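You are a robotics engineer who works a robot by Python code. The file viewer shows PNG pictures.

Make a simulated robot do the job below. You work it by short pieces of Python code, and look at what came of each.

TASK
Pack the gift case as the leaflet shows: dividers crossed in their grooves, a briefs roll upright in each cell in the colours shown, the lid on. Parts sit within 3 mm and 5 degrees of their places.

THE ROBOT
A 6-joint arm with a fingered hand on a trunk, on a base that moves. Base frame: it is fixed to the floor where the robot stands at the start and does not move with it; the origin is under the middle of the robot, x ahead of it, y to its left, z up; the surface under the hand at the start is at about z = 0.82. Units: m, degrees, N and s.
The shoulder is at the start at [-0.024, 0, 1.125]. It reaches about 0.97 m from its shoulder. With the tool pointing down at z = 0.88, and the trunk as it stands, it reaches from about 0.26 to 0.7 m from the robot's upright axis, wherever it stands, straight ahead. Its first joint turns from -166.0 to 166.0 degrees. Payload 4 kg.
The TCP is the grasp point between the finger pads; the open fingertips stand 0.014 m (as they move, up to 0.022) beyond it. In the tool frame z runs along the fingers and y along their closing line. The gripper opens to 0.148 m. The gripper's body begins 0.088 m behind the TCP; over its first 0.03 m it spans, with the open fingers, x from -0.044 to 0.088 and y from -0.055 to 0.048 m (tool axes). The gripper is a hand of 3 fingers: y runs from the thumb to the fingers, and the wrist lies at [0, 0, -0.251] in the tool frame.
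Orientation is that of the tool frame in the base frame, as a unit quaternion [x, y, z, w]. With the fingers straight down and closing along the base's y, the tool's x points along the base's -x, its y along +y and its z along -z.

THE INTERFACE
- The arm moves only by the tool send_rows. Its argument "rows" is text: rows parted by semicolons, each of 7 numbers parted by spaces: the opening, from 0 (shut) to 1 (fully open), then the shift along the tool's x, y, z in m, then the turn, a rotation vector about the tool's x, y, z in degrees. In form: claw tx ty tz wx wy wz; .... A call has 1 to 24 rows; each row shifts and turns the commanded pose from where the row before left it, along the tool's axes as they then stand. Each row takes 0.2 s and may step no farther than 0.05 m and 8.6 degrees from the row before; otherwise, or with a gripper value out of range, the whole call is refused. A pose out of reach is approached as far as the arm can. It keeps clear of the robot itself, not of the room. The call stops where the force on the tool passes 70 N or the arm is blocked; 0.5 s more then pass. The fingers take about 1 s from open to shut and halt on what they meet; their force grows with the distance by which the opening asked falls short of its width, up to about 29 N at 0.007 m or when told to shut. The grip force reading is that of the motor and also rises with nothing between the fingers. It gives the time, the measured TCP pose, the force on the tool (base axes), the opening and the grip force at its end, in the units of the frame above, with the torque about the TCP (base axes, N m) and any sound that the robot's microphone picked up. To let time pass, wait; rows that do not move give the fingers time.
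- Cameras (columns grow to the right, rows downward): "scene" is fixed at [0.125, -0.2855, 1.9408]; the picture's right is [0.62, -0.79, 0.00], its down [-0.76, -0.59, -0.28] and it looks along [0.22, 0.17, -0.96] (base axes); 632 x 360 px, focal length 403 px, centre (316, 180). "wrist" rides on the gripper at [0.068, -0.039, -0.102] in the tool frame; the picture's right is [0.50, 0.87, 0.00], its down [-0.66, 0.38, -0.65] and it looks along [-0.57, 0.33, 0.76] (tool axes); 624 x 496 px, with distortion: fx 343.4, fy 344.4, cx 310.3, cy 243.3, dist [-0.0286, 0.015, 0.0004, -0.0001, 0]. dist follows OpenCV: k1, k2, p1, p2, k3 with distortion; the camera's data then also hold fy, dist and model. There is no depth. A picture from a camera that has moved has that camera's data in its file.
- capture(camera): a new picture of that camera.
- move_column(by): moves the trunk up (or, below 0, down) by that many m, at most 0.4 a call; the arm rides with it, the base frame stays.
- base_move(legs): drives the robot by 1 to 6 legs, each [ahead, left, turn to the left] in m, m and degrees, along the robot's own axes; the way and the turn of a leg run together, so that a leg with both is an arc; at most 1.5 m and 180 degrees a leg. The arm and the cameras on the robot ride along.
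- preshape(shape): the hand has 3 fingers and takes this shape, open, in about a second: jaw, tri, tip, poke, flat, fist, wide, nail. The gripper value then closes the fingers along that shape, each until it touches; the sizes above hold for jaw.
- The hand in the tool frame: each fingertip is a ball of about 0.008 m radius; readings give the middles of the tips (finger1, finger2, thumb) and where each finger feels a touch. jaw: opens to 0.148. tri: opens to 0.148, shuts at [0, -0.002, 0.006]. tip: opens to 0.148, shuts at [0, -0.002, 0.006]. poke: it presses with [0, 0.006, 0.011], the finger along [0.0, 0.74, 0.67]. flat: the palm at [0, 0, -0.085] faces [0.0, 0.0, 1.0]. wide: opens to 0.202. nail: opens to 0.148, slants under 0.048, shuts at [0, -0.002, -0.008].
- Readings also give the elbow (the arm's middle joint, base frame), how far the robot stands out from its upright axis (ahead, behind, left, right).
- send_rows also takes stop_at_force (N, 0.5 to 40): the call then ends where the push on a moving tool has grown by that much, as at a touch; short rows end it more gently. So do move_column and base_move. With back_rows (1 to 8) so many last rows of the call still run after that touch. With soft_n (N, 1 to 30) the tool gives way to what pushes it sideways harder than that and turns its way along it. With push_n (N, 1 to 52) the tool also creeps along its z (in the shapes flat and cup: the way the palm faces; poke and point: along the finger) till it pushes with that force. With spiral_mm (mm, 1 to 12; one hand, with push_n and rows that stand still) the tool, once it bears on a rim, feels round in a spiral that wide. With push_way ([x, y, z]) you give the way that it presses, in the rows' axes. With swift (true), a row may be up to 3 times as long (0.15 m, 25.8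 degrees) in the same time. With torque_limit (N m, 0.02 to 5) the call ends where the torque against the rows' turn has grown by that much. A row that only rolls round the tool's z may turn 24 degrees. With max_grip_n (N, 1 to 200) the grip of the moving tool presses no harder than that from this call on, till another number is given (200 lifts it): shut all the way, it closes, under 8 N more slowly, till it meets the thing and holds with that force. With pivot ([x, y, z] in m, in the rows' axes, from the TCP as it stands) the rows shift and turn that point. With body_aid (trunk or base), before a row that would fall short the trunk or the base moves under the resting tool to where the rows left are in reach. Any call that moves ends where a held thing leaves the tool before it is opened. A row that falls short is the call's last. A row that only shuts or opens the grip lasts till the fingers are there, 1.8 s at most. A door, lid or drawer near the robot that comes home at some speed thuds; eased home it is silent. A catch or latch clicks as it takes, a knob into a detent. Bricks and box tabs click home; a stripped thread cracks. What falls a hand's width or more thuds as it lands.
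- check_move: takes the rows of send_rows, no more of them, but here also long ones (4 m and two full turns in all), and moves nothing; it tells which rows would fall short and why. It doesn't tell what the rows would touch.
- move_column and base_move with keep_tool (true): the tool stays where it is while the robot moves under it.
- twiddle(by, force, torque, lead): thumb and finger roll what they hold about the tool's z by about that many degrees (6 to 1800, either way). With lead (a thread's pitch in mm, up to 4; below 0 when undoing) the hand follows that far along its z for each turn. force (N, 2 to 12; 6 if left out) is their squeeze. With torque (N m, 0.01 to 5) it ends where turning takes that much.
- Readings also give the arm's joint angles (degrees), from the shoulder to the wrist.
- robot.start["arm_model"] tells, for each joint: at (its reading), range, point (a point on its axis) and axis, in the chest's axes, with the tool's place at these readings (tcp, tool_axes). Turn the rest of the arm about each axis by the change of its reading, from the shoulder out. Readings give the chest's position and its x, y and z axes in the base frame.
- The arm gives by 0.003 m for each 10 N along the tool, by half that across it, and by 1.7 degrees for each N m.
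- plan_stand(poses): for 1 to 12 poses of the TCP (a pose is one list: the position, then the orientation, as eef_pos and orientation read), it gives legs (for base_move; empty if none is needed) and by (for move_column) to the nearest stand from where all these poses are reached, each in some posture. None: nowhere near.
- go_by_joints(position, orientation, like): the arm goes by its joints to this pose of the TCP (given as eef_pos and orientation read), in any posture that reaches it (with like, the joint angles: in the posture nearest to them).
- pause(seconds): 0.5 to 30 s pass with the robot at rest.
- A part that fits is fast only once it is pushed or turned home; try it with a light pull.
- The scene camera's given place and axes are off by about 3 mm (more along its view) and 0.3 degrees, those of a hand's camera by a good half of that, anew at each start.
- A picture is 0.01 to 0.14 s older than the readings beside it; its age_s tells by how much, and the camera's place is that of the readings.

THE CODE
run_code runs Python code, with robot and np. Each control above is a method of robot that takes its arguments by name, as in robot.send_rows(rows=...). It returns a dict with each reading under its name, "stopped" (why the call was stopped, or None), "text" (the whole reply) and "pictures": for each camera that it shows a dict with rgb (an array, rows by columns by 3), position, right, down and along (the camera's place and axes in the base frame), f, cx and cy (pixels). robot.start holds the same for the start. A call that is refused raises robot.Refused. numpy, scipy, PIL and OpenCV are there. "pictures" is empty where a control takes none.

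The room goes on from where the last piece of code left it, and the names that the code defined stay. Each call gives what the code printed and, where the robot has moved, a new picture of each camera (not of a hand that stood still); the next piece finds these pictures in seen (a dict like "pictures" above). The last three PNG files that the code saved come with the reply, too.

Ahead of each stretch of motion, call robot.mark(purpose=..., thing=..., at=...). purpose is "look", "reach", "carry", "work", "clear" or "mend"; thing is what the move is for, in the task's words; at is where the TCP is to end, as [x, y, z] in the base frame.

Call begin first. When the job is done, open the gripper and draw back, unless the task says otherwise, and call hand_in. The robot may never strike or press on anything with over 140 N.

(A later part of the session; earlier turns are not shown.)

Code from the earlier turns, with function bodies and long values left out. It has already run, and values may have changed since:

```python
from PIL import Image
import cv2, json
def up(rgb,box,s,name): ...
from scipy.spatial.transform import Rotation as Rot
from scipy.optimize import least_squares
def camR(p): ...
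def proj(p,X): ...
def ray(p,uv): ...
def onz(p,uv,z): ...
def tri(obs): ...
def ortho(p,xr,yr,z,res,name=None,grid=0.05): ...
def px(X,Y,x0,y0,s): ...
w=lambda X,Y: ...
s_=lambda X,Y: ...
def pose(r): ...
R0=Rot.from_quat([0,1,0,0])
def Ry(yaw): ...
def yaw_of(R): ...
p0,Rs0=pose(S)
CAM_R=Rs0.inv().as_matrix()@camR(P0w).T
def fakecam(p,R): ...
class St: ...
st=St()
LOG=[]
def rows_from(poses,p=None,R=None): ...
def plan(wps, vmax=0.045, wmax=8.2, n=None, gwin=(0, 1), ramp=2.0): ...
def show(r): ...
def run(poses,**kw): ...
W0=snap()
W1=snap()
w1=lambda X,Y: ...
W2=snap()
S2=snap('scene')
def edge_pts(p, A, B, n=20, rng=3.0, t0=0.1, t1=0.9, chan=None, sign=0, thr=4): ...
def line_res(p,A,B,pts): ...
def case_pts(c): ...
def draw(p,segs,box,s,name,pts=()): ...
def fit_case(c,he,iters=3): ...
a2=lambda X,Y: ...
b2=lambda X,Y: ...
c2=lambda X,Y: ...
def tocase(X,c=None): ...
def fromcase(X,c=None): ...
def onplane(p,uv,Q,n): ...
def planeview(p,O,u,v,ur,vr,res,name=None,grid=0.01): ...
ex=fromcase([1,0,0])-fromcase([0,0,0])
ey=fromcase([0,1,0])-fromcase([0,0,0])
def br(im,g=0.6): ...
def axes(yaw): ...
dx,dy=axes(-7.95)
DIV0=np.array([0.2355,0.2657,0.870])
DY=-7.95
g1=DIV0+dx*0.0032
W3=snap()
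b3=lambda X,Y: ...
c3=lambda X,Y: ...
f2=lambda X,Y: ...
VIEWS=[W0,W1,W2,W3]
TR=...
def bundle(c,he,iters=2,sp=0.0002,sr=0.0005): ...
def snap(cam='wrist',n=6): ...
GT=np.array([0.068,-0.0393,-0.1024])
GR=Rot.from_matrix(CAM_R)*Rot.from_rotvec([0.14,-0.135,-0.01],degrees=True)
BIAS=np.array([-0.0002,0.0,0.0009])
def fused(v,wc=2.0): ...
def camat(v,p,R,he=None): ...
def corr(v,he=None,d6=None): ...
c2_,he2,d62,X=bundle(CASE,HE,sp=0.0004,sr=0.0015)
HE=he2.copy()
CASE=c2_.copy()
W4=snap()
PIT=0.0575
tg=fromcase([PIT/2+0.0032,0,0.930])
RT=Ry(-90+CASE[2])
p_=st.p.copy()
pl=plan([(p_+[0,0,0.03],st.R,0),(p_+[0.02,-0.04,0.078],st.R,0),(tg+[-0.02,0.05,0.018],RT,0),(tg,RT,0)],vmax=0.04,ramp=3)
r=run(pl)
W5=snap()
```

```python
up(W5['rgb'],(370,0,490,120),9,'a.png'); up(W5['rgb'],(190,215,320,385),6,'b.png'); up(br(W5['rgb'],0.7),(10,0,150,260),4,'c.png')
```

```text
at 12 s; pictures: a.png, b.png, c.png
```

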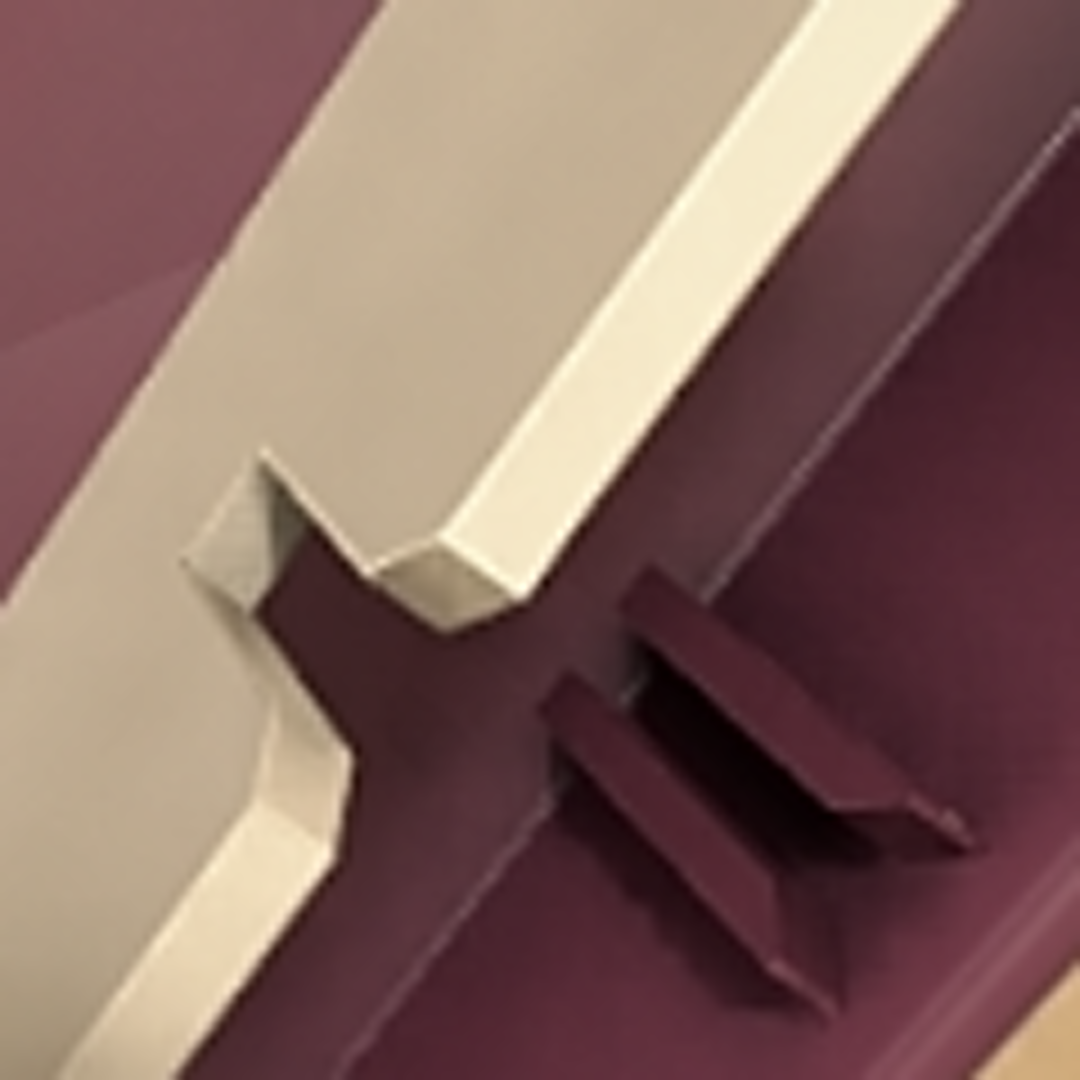

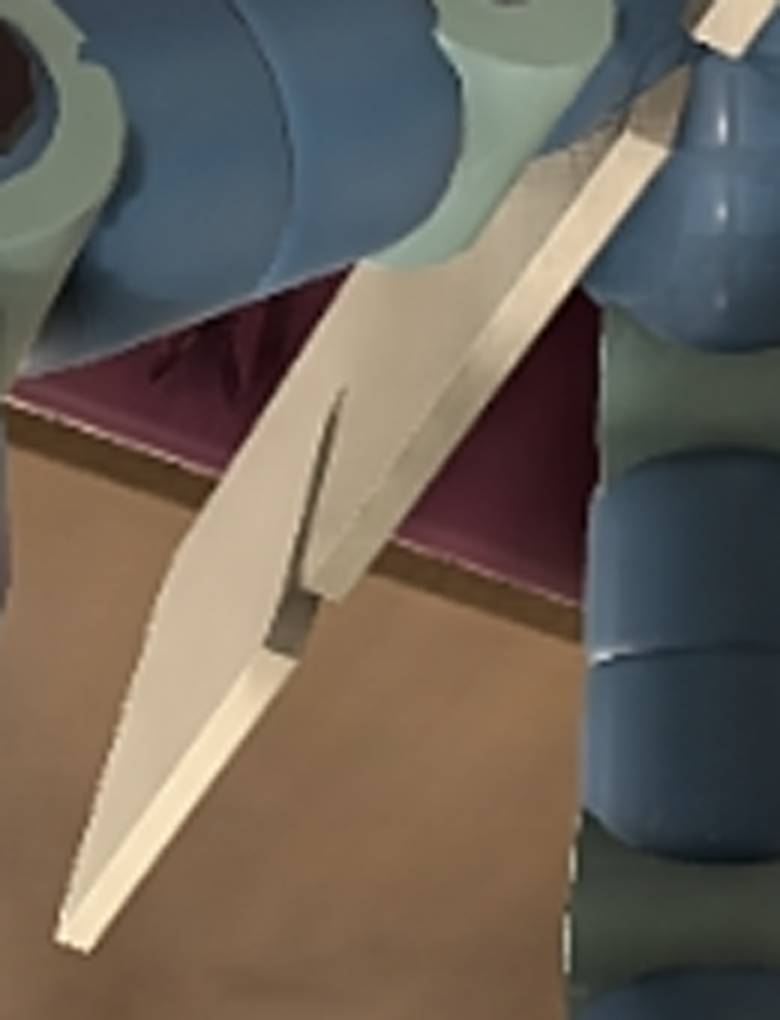

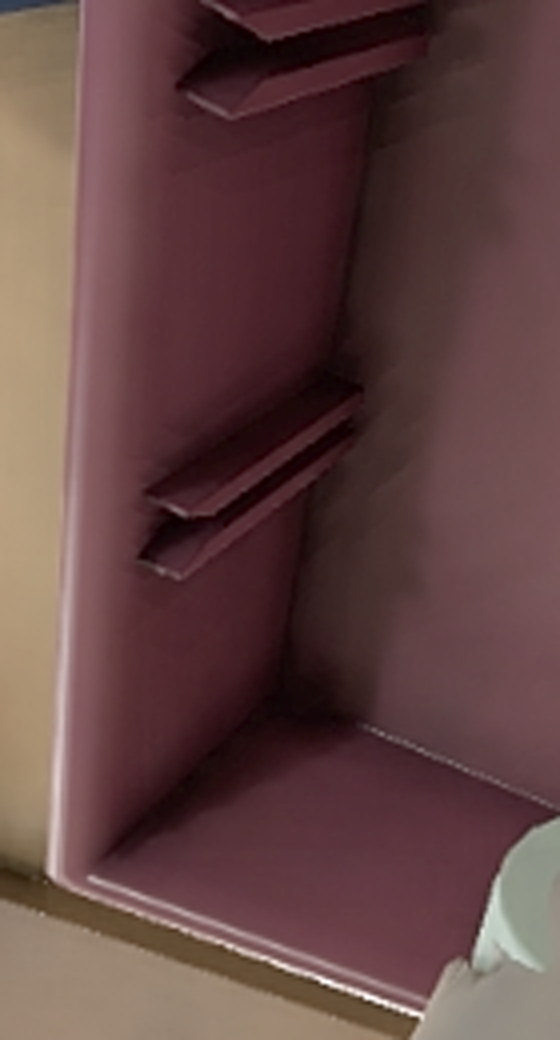

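```python
a5=lambda X,Y:px(X,Y,370,0,9); b5=lambda X,Y:px(X,Y,190,215,6)
def toolcam(v,he=None): return camat(v,np.zeros(3),Rot.identity(),he)
def dpts(sh):
    P,t,m,s,cd,sd,Lt,L,H=sh; h=t/2
    return [((P+m,-h,0),a5(441,538)),((P+m,h,0),a5(523,600)),((P+s,-h,cd),a5(368,577)),((P+s,h,cd),a5(448,634)),((P+s,-h,sd),a5(262,449)),((P-s,-h,sd),a5(180,563)),((P-s,h,sd),a5(252,613)),
    ((P-m,-h,0),a5(254,800)),((P-m,h,0),a5(336,856)),((P-s,h,cd),a5(355,755)),((P-s,-h,cd),a5(274,703)),
    ((m,-h,0),b5(692,37)),((m,h,0),b5(737,58)),((-m,-h,0),b5(625,128)),((-m,h,0),b5(668,152)),
    ((-P+m,-h,0),b5(303,586)),((-P+m,h,0),b5(338,603)),((-P-m,-h,0),b5(263,647)),((-P-m,h,0),b5(298,660)),((-Lt,-h,0),b5(54,940)),((-Lt,h,0),b5(90,953))]
TC=toolcam(W5)
sh0=np.array([0.0575,0.003,0.0043,0.002,0.006,0.022,0.1105,0.1128,0.044]); ss=np.array([1e-5,3e-4,1e-3,1e-3,2e-3,5e-4,2e-3,2e-3,5e-4])
def f(x):
    sh=x[6:]; Rd=Rot.from_rotvec(x[3:6]); T=lambda a:Rd.apply(a)+x[:3]; h=sh[1]/2; H=sh[8]; L=sh[7]
    r=[proj(TC,T(np.array(a)))-uv for a,uv in dpts(sh)]
    r.append(line_res(TC,T([-0.11,-h,H]),T([0.11,-h,H]),[(0.9,a5(385,0)),(0.78,a5(0,605)),(0.2,b5(357,263)),(0.0,b5(175,552))]))
    r.append(line_res(TC,T([-L,-h,0]),T([-L,-h,H]),[(0.86,b5(157,597)),(0.12,b5(65,905))]))
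    return np.r_[np.concatenate(r)/0.3,(sh-sh0)/ss]
o=least_squares(f,np.r_[0,-0.002,-0.006,0,0,0,sh0],x_scale='jac'); print(o.x[:3]*1000,np.degrees(o.x[3:6]),o.x[6:]*1000,o.cost); print((o.fun*0.3).round(1))
sd_=np.sqrt(np.diag(np.linalg.inv(o.jac.T@o.jac))); print(sd_[:3]*1000,np.degrees(sd_[3:6]))
SH=o.x[6:].copy(); D5=o.x[:6].copy()
def locate(v,edges,c=None,sp=0.0006,sr=0.002,verbose=True):
    P=case_pts(CASE if c is None else c); d=np.zeros(6)
    for it in range(3):
        cam=corr(v,None,d); E=[edge_pts(cam,P[a],P[b],16,5 if it==0 else 2,t0,t1,chan=np.array([-0.3,1,-0.3])) for a,b,t0,t1 in edges]
        f=lambda d:np.concatenate([line_res(corr(v,None,d),P[a],P[b],e)/0.5 for (a,b,_,_),e in zip(edges,E)]+[d[:3]/sp,d[3:]/sr])
        o=least_squares(f,d,loss='soft_l1',x_scale='jac'); d=o.x
    cam=corr(v,None,d)
    if verbose: print('d',(d[:3]*1000).round(2),np.degrees(d[3:]).round(2),[(a,b,len(e),np.median(line_res(cam,P[a],P[b],e)).round(2) if e else None) for (a,b,_,_),e in zip(edges,E)])
    return cam
C5=locate(W5,[('NR','NL',0.02,0.7),('NR','FR',0.02,0.25),('NR','FR',0.55,0.62),('FR','FL',0.45,0.72)])
def report_div(cam,D,L=0.1128,H=0.044):
    p,R=cam['T']; Rd=Rot.from_rotvec(D[3:6])
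    print('tcp vs cmd mm',((p-st.p)*1000).round(1),(R*st.R.inv()).as_rotvec(degrees=True).round(2))
    for n,a in (('far bot',(-L,0,H)),('near bot',(L,0,H)),('far top',(-L,0,0)),('near top',(L,0,0)),('mid bot',(0,0,H))):
        print(n,(tocase(p+R.apply(Rd.apply(a)+D[:3]))*1000).round(1))
report_div(C5,D5)
planeview(C5,fromcase([0,0,0.872]),-ey,ex,(-0.125,0.125),(-0.1,0.1),0.0002,'b.png');
```

```text
[ 0.7501 -5.1121 -9.0425] [-2.1292 -0.4344 -0.3344] [ 57.5      2.9959   3.9999   2.029    3.7941  22.2883 110.9555 112.0834  43.7768] 11.672738261249815
[-0.1  0.1 -0.  -0.1 -0.2 -0.3 -0.2 -0.2 -0.3  0.   0.4  0.1  0.1 -0.1  0.1  0.  -0.  -0.1  0.   0.4  0.2  0.1 -0.1 -0.2 -0.  -0.  -0.   0.4  0.2 -0.2 -0.
  0.4  0.4 -0.1 -0.2 -0.1  0.1  0.   0.2  0.2 -0.4 -0.3  0.1 -0.1  0.2  0.  -0.1  0.2  0.  -0.  -0.1  0.  -0.3  0.2  0.1 -0.1 -0.1]
[0.0285 0.0434 0.0917] [0.1435 0.0914 0.0388]
d [1.53 0.22 1.6 ] [ 0.12 -0.08  0.05] [('NR', 'NL', 8, np.float64(-0.03)), ('NR', 'FR', 16, np.float64(-0.08)), ('NR', 'FR', 16, np.float64(-0.05)), ('FR', 'FL', 11, np.float64(-0.04))]
tcp vs cmd mm [ 2.  -0.2  1.9] [ 0.22 -0.06  0.18]
far bot [  31.4 -112.2  897.4]
near bot [ 29.5 113.4 896.6]
far top [  29.8 -112.   941.4]
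near top [ 27.8 113.6 940.6]
mid bot [ 30.4   0.6 897. ]
at 12 s; pictures: b.png
```

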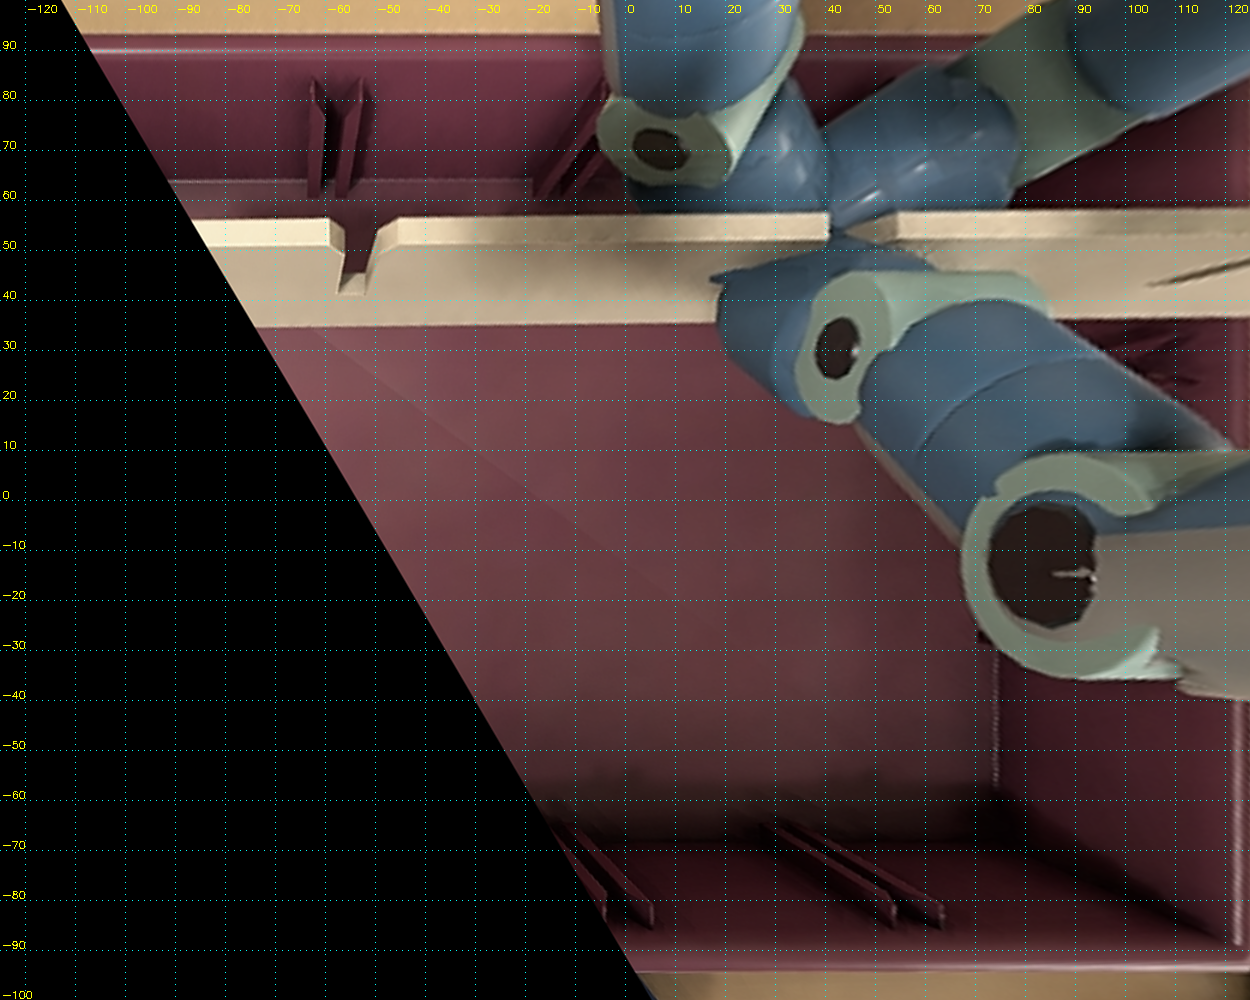

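```python
def align(cam,D,org,Rw):
    # commanded pose that puts the held thing's frame (D in tool frame) at org/Rw
    p,R=cam['T']; Rd=Rot.from_rotvec(D[3:6])
    Rn=Rw*Rd.inv(); pn=org-Rn.apply(D[:3])
    return st.p+(pn-p),(Rn*R.inv())*st.R
pa,Ra=align(C5,D5,fromcase([PIT/2,0,0.882+0.044]),RT)
print(pa,(Ra*st.R.inv()).as_rotvec(degrees=True))
pl=plan([(pa,Ra,0)],n=2)
z_end=pa-[0,0,0.882-0.8235]
pl+=[(pa+(z_end-pa)*k/12,Ra,0) for k in range(1,13)]
r=run(pl,stop_at_force=6)
print(r['text'])
W6=snap(); up(W6['rgb'],(100,0,550,450),2.6,'a.png')
```

```text
[ 0.3852 -0.0939  0.9148] [ 0.4912  2.1103 -0.5078]
t=15.7 p=[ 0.3873 -0.0934  0.8608] yaw=-98.35 tilt=(-2.32,0.41) F=[0.2, -0.6, 1.8] T=[-0.04, 0.1, 0.03] w=0.0011 gf=20.3 stop=stopped in row 14: the force on the tool changed by as much as was asked; the commanded pose now lies on the row's line, as far along as the tool got
   err mm [2.1 0.5 4.5] rot [-0.09  0.22 -0.06] q [12.8, 28.4, 0.0, 118.9, 3.5, 27.5, -7.4] tips [[0.0042, 0.0021, 0.0037], [-0.0054, 0.0019, 0.0046], [-0.0004, -0.0052, 0.0042]]
    touch: [-, -, [0.0015, -0.0062, 0.0057]]
clock: 15.7
eef_pos: [0.3873, -0.0934, 0.8608]
orientation: [0.757, 0.654, -0.013, -0.016]
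contact_force: [0.2, -0.6, 1.8]
torque: [-0.04, 0.1, 0.03]
width: 0.0011
finger_force: 20.3
shape: jaw
fingertips: [[0.0042, 0.0021, 0.0037], [-0.0054, 0.0019, 0.0046], [-0.0004, -0.0052, 0.0042]]
touch: [-, -, [0.0015, -0.0062, 0.0057]]
joint angles: [12.8, 28.4, 0.0, 118.9, 3.5, 27.5, -7.4]
elbow: [0.2218, -0.0485, 1.4091]
joints allow a turn about the tool's z of: [180.0, -160.0]
trunk travel left (down, up): [-0.275, 0.042]
robot x, y, heading: [-0.0012, -0.0001, 0.2]
stands out: [0.452, 0.278, 0.352, 0.26]
chest position: [-0.0546, -0.0001, 1.1296]
chest axes: [[0.9912, 0.0, -0.1323], [0.0, 1.0, 0.0], [0.1323, 0.0, 0.9912]]
stopped in row 14: the force on the tool changed by as much as was asked; the commanded pose now lies on the row's line, as far along as the tool got
at 16 s; pictures: scene, wrist, a.png
```

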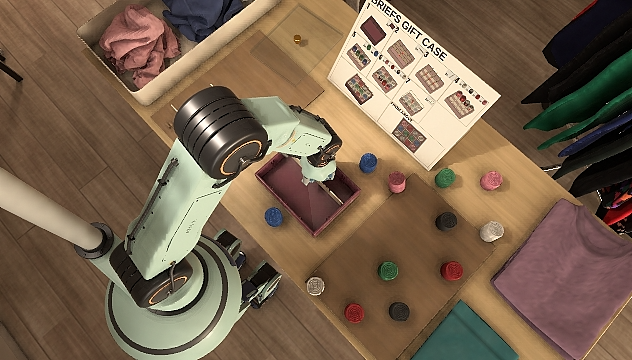

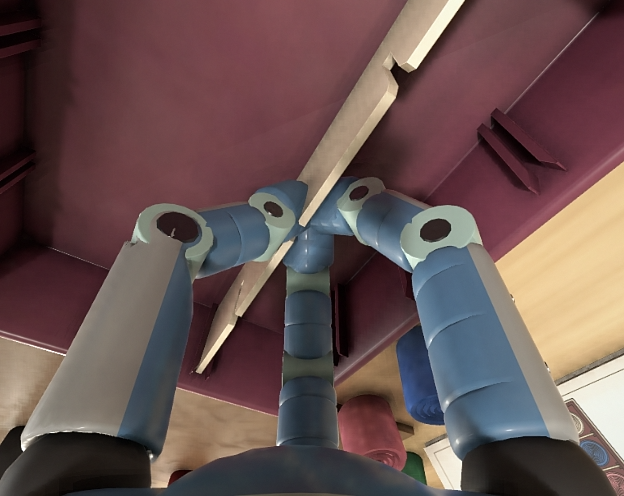

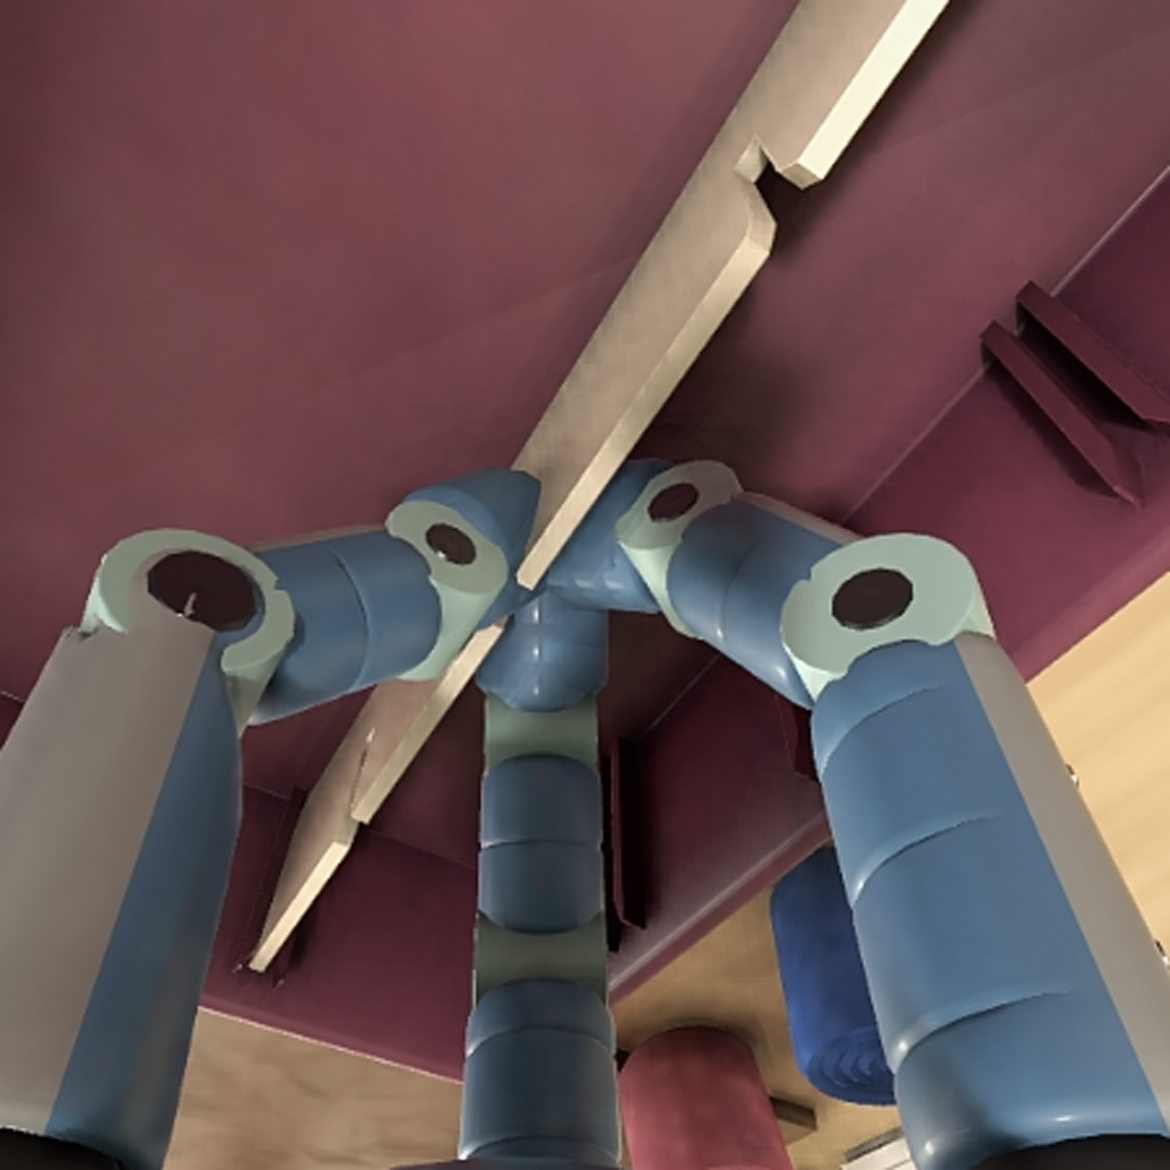

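```python
st.p=np.array([pa[0],pa[1],0.8598]); st.R=Ra; W6['cmd']=(st.p.copy(),st.R)
def run(poses,**kw):
    for i in range(0,len(poses),24):
        ch=poses[i:i+24]; prev=[(st.p.copy(),st.R,st.g)]+list(ch)
        r=robot.send_rows(rows=rows_from(ch),**kw)
        st.p,st.R,st.g=np.array(ch[-1][0]),ch[-1][1],ch[-1][2]
        if r['stopped']:
            import re
            m=re.search(r'row (\d+)',r['stopped']); k=int(m.group(1)) if m else len(ch)
            p,R=pose(r); a,b=np.array(prev[k-1][0]),np.array(prev[k][0]); d=b-a
            t=((p-BIAS-a)@d)/(d@d) if d@d>1e-10 else 1
            st.p=a+t*d; st.R=prev[k][1]; st.g=prev[k][2]
        st.last=r; LOG.append(r); show(r)
        if r['stopped']: break
    return r
C6=locate(W6,[('NR','FR',0.02,0.2),('NR','FR',0.6,0.85),('FR','FL',0.1,0.2),('FR','FL',0.47,0.62)],sp=0.001)
im1=planeview(C6,fromcase([0,0,0.8695]),-ey,ex,(-0.125,0.125),(0.0,0.1),0.0002)
Image.fromarray(br(im1,0.7)).save('a.png')
S6=snap('scene'); up(S6['rgb'],(250,125,370,245),8,'b.png')
up(br(W6['rgb']),(170,290,260,400),9,'c.png')
```

```text
d [-2.94 -0.29 -0.15] [-0.01 -0.06 -0.05] [('NR', 'FR', 6, np.float64(0.04)), ('NR', 'FR', 16, np.float64(-0.03)), ('FR', 'FL', 2, np.float64(0.24)), ('FR', 'FL', 0, None)]
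at 16 s; pictures: a.png, b.png, c.png
```

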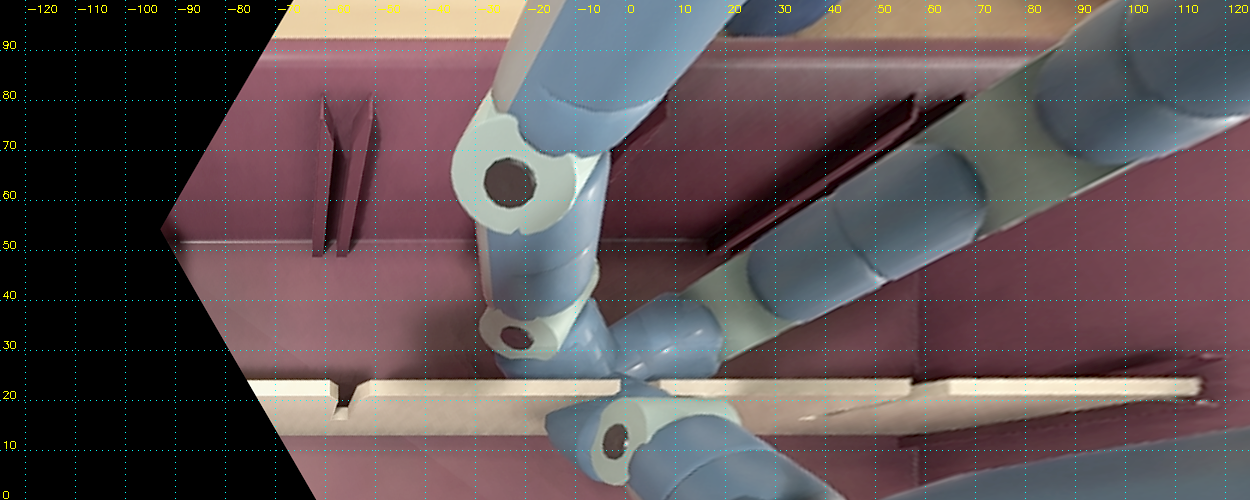

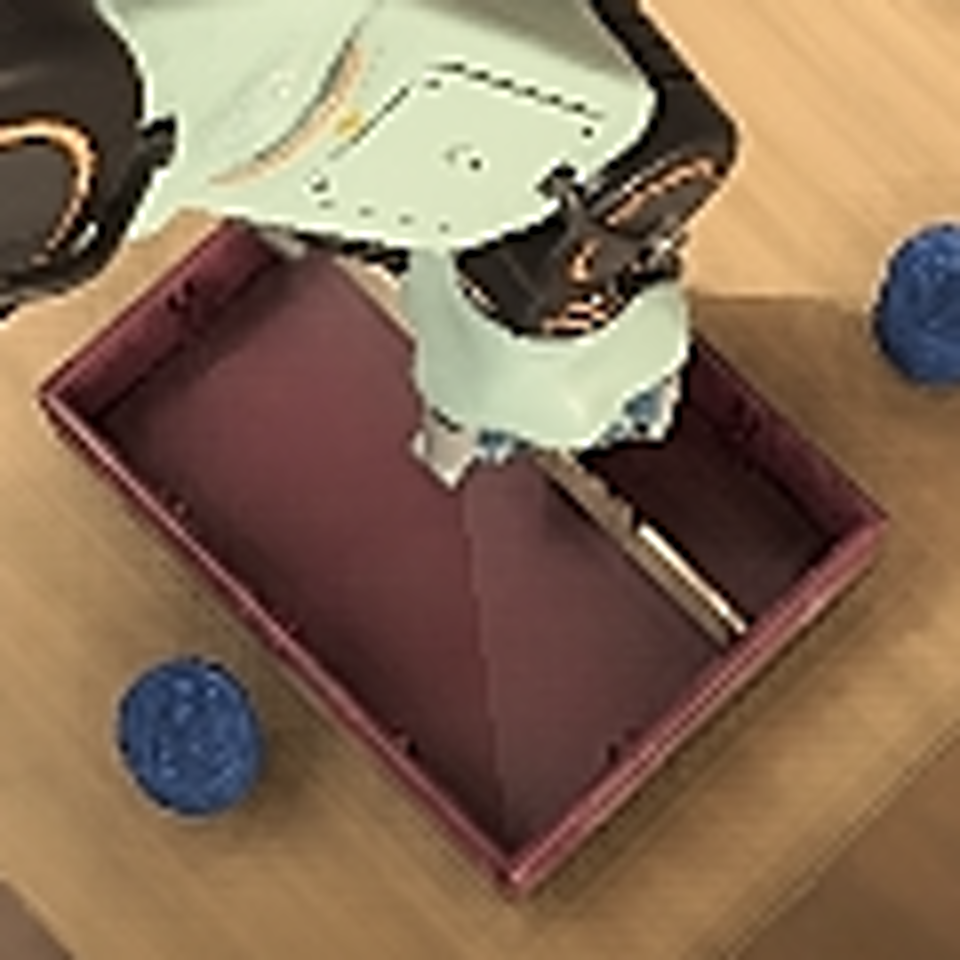

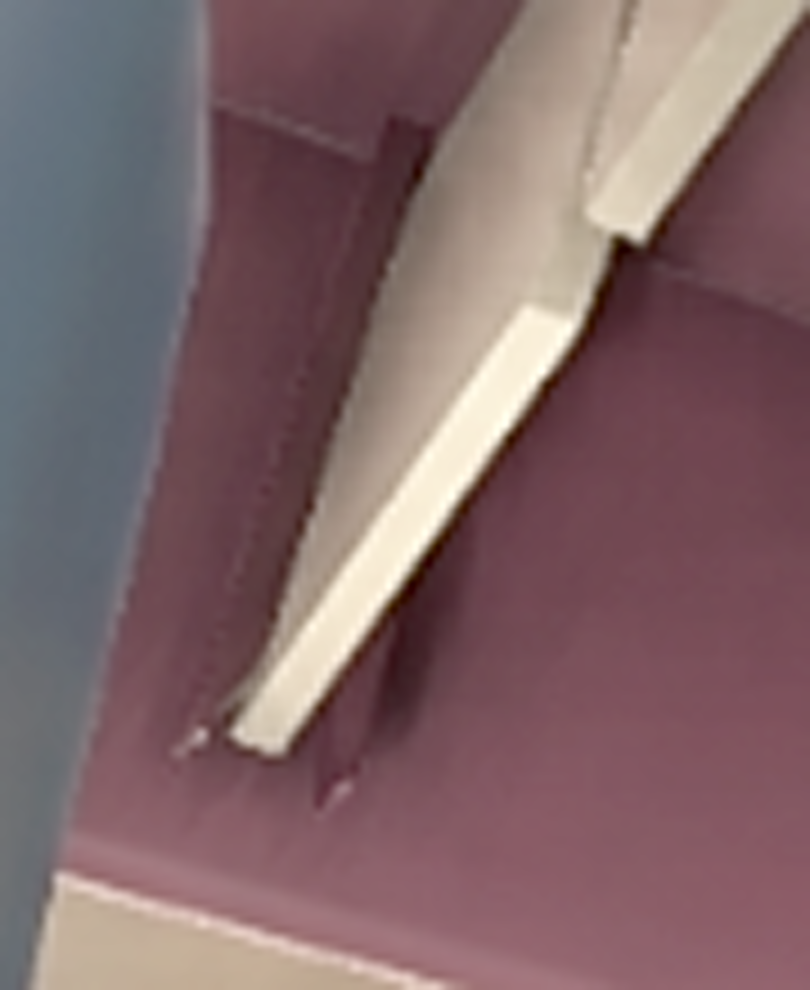

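```python
def maroon(rgb):
    r,g,b=[rgb[...,i].astype(float)+4 for i in range(3)]
    return (r/g>1.35)&(b/g>1.0)&(r/b>1.05)
def casesegs(c=None):
    P=case_pts(CASE if c is None else c)
    return [(P[a],P[b]) for a,b in [('NR','NL'),('NL','FL'),('FL','FR'),('FR','NR')]]
def locate(v,edges,c=None,sp=0.0008,sr=0.002,verbose=True,d0=None,r0=12):
    P=case_pts(CASE if c is None else c); d=np.zeros(6) if d0 is None else np.array(d0,float)
    for it in range(4):
        cam=corr(v,None,d); E=[edge_pts(cam,P[a],P[b],16,[r0,4,2,2][it],t0,t1,chan=np.array([-0.3,1,-0.3]),thr=6) for a,b,t0,t1 in edges]
        f=lambda d:np.concatenate([line_res(corr(v,None,d),P[a],P[b],e)/0.5 for (a,b,_,_),e in zip(edges,E)]+[d[:3]/sp,d[3:]/sr])
        o=least_squares(f,d,loss='soft_l1',x_scale='jac'); d=o.x
    cam=corr(v,None,d)
    if verbose: print('d',(d[:3]*1000).round(2),np.degrees(d[3:]).round(2),[(a,b,len(e),float(np.median(line_res(cam,P[a],P[b],e)).round(2)) if e else None) for (a,b,_,_),e in zip(edges,E)])
    return cam
C6=locate(W6,[('NR','FR',0.15,0.3),('NR','FR',0.6,0.85),('FR','FL',0.15,0.25),('FR','FL',0.6,0.72)],sp=0.001)
draw(C6,casesegs(),(0,0,624,496),2,'a.png')
print(C6['T'][0]-st.p)
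def flick(A,B,box,s,name):
    x0,y0,x1,y1=box; a=A['rgb'][y0:y1,x0:x1].astype(int); b=B['rgb'][y0:y1,x0:x1].astype(int)
    Image.fromarray(cv2.resize(np.clip(128+2*(a-b),0,255).astype(np.uint8),None,fx=s,fy=s,interpolation=cv2.INTER_CUBIC)).save(name)
flick(S6,S2,(250,125,370,245),8,'b.png')
```

```text
d [2.87 0.14 0.41] [-0.02 -0.08 -0.  ] [('NR', 'FR', 14, 0.02), ('NR', 'FR', 15, -0.03), ('FR', 'FL', 8, 0.02), ('FR', 'FL', 13, 0.01)]
[0.0035 0.0003 0.0014]
at 16 s; pictures: a.png, b.png
```

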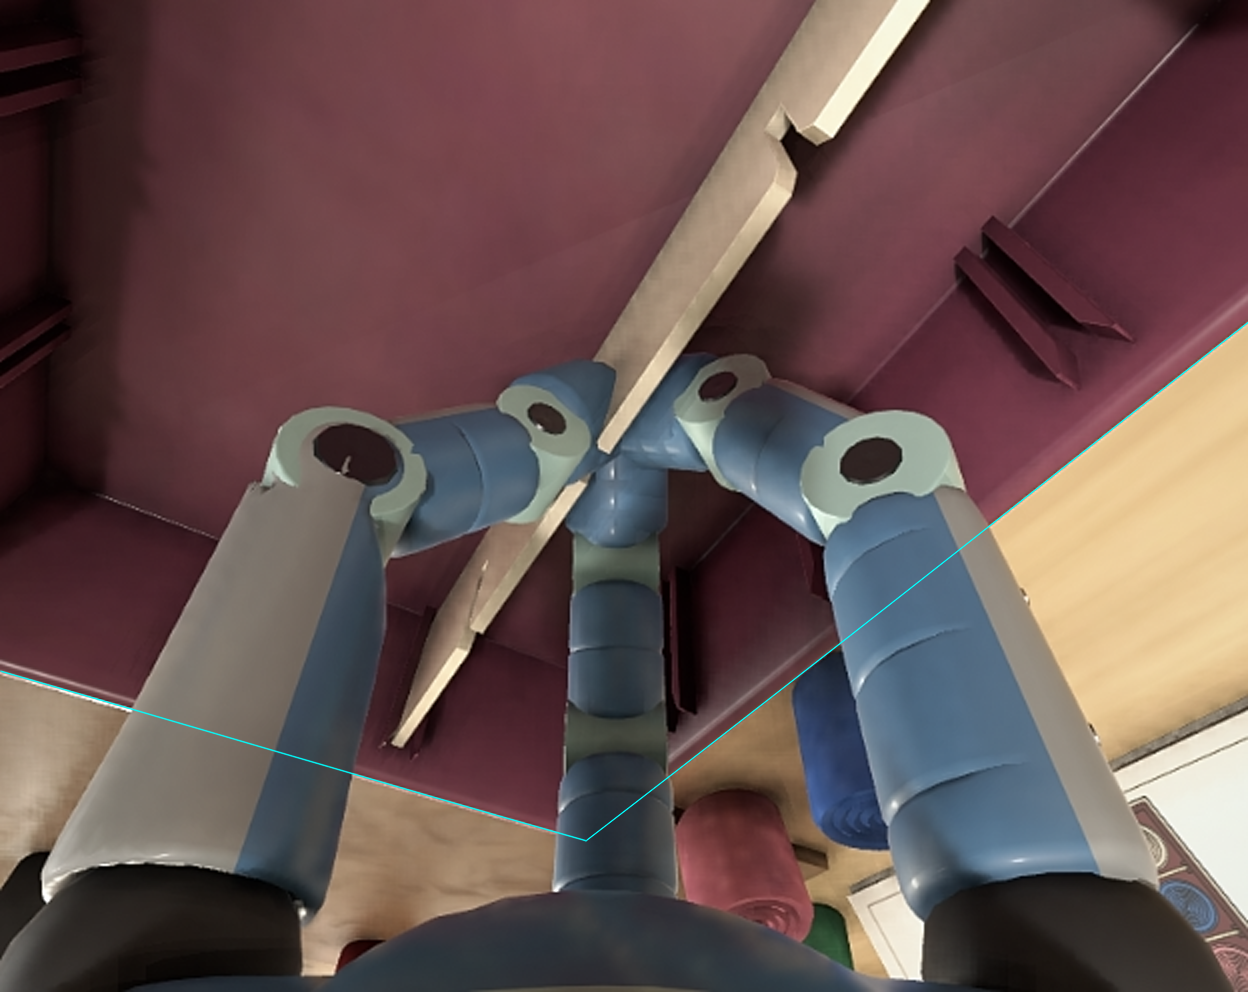

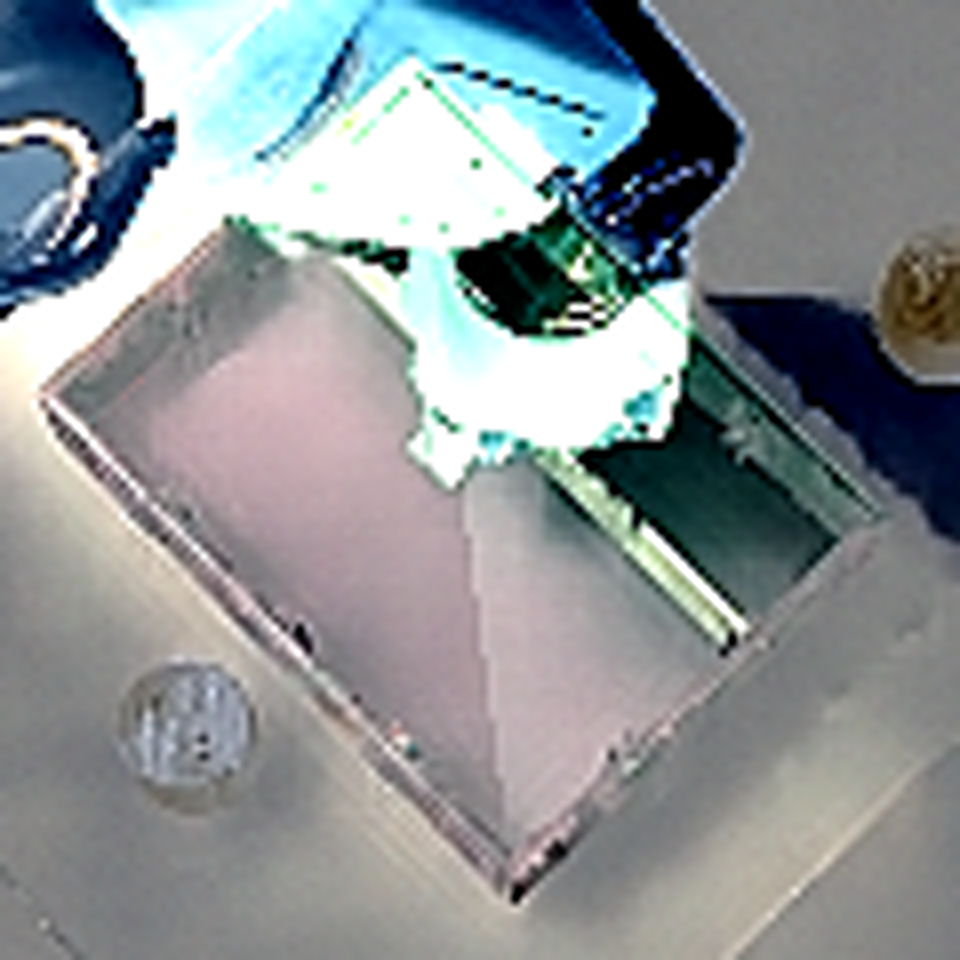

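```python
robot.mark(purpose='clear',thing='first long divider',at=[st.p[0],st.p[1],0.90])
p_=st.p.copy()
r=run([(p_,st.R,0.2)]+plan([(p_+[0,0,0.012],st.R,0.2)],n=1)[:0])
g2=DIV0+dx*(0.0425+0.0040)
robot.mark(purpose='reach',thing='second long divider',at=[g2[0],g2[1],0.863])
pl=plan([(p_+[0,0,0.03],st.R,0.22),(p_+[-0.015,0.05,0.062],Ry(-90+DY),0.25),(np.r_[g2[:2],0.895]+[0.012,-0.05,0.022],Ry(-90+DY),0.25),(np.r_[g2[:2],0.895],Ry(-90+DY),0.25)],vmax=0.045,ramp=2.5)
r=run(pl)
W7=snap(); S7=snap('scene'); up(S7['rgb'],(250,125,370,245),8,'b.png')
C7=corr(W7)
planeview(C7,DIV0+dx*0.0425+[0,0,0.001],-dy,dx,(-0.125,0.125),(-0.02,0.10),0.0002,'a.png');
```

```text
t=17.0 p=[ 0.3871 -0.0935  0.8612] yaw=-98.35 tilt=(-2.09,0.31) F=[2.9, -1.1, 1.9] T=[-0.03, 0.03, 0.0] w=0.0324 gf=0.2 stop=None
   err mm [1.9 0.4 1.4] rot [-0.19 -0.02 -0.06] q [12.8, 28.2, 0.0, 119.2, 3.7, 27.2, -7.6] tips [[0.0196, 0.0115, 0.0057], [-0.0186, 0.0109, 0.0063], [0.0002, -0.0257, 0.0064]]
    mean force: [2.49, -0.31, 0.82]
    touch: [-, -, [-0.0002, -0.026, 0.0046]]
t=19.9 p=[0.2824 0.2587 0.8959] yaw=-97.87 tilt=(0.24,-0.10) F=[0.1, -0.1, -0.1] T=[-0.04, -0.05, 0.03] w=0.0345 gf=0.1 stop=None
   err mm [ 0.8 -0.6  0.9] rot [-0.1  -0.24  0.08] q [-40.9, 22.4, 0.0, 125.0, -11.3, 27.2, 58.7] tips [[0.0219, 0.0126, 0.0064], [-0.0231, 0.0133, 0.0057], [-0.0002, -0.0267, 0.0066]]
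    touch: [-, -, [0.001, -0.0259, 0.0061]]
at 20 s; pictures: scene, wrist, b.png, a.png
```

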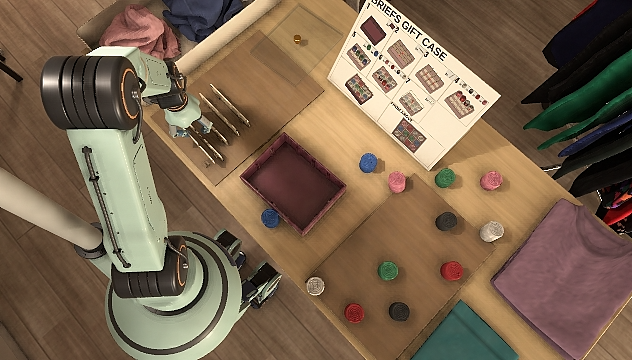

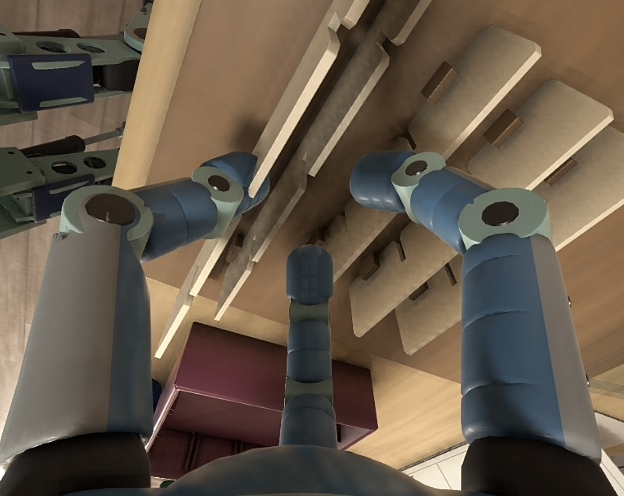

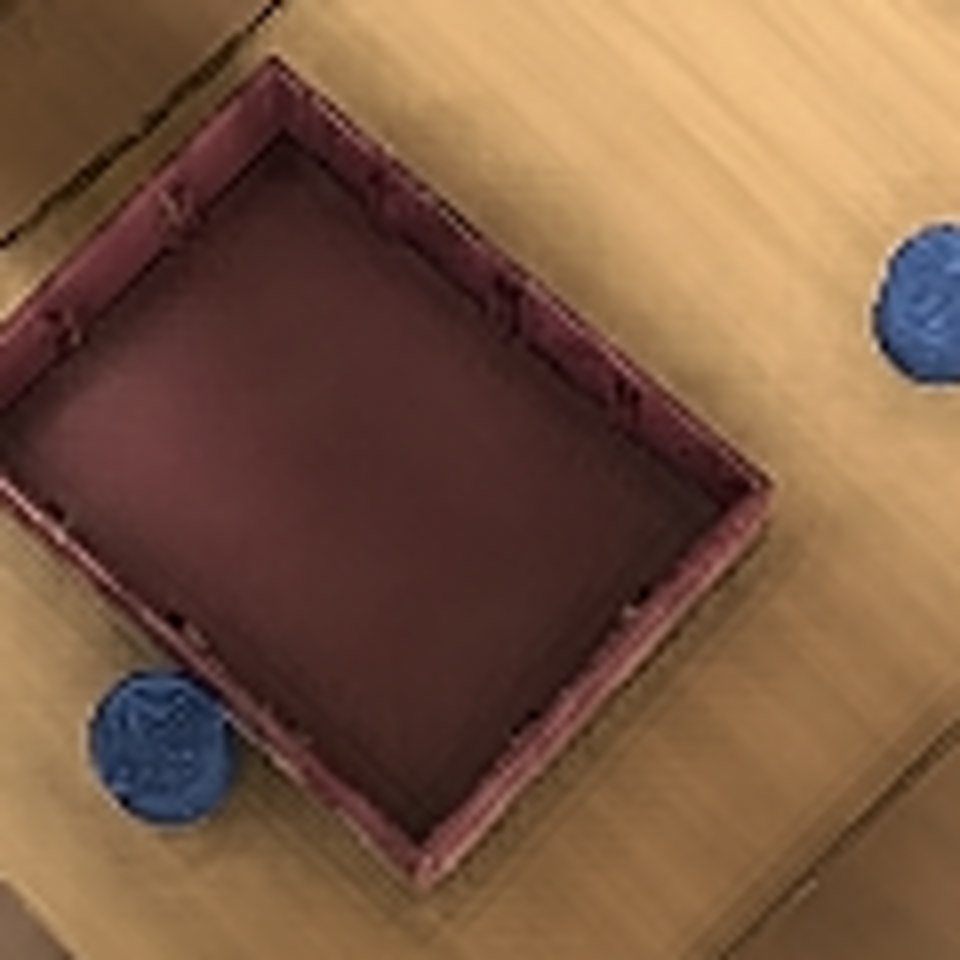

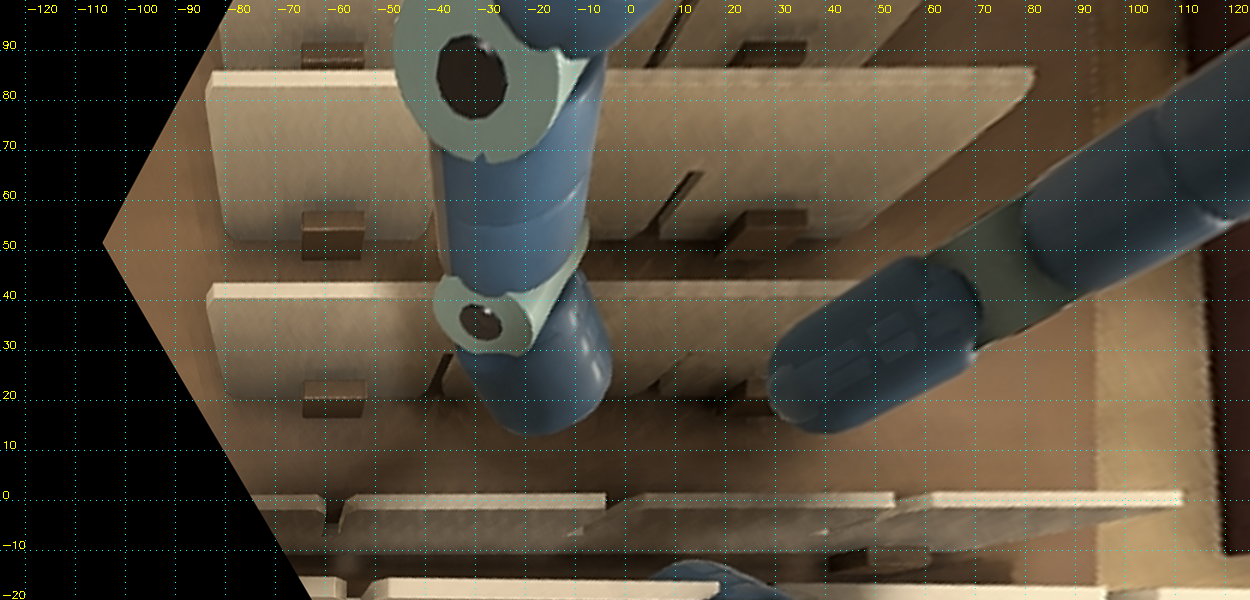

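```python
up(br(W7['rgb'],0.8),(180,120,310,270),8,'a.png')
up(br(W6['rgb'],0.8),(240,150,380,290),8,'b.png')
s7=lambda X,Y:px(X,Y,250,125,8)
A=onz(S7,[s7(274,55),s7(778,483),s7(420,892)],0.8785); B=onz(S6,[s7(890,518),s7(513,897),s7(37,395)],0.8785)
print(A,B); print('FR shift',A[1]-B[0],'NR shift',A[2]-B[1])
print('blue',onz(S7,s7(160,748),0.87)-onz(S6,s7(188,738),0.87))
ortho(S7,(0.15,0.55),(-0.25,0.2),0.8785,0.0004,'c.png',0.05);
print(st.last['text'])
```

```text
[[ 0.4243  0.0652  0.8785]
 [ 0.4084 -0.1703  0.8785]
 [ 0.2238 -0.1614  0.8785]] [[ 0.4221 -0.2078  0.8785]
 [ 0.2414 -0.1865  0.8785]
 [ 0.2763  0.0493  0.8785]]
FR shift [-0.0136  0.0374  0.    ] NR shift [-0.0176  0.0251  0.    ]
blue [-0.0084  0.0052  0.    ]
clock: 19.9
eef_pos: [0.2824, 0.2587, 0.8959]
orientation: [0.754, 0.657, 0.001, 0.002]
contact_force: [0.1, -0.1, -0.1]
torque: [-0.04, -0.05, 0.03]
width: 0.0345
finger_force: 0.1
shape: jaw
fingertips: [[0.0219, 0.0126, 0.0064], [-0.0231, 0.0133, 0.0057], [-0.0002, -0.0267, 0.0066]]
touch: [-, -, [0.001, -0.0259, 0.0061]]
joint angles: [-40.9, 22.4, 0.0, 125.0, -11.3, 27.2, 58.7]
elbow: [0.1536, 0.1177, 1.4351]
joints allow a turn about the tool's z of: [110.0, -230.0]
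trunk travel left (down, up): [-0.275, 0.042]
robot x, y, heading: [-0.0012, -0.0001, 0.2]
stands out: [0.339, 0.278, 0.359, 0.26]
chest position: [-0.0545, -0.0002, 1.1296]
chest axes: [[0.9912, 0.0, -0.1322], [0.0, 1.0, 0.0001], [0.1322, -0.0001, 0.9912]]
at 20 s; pictures: a.png, b.png, c.png
```

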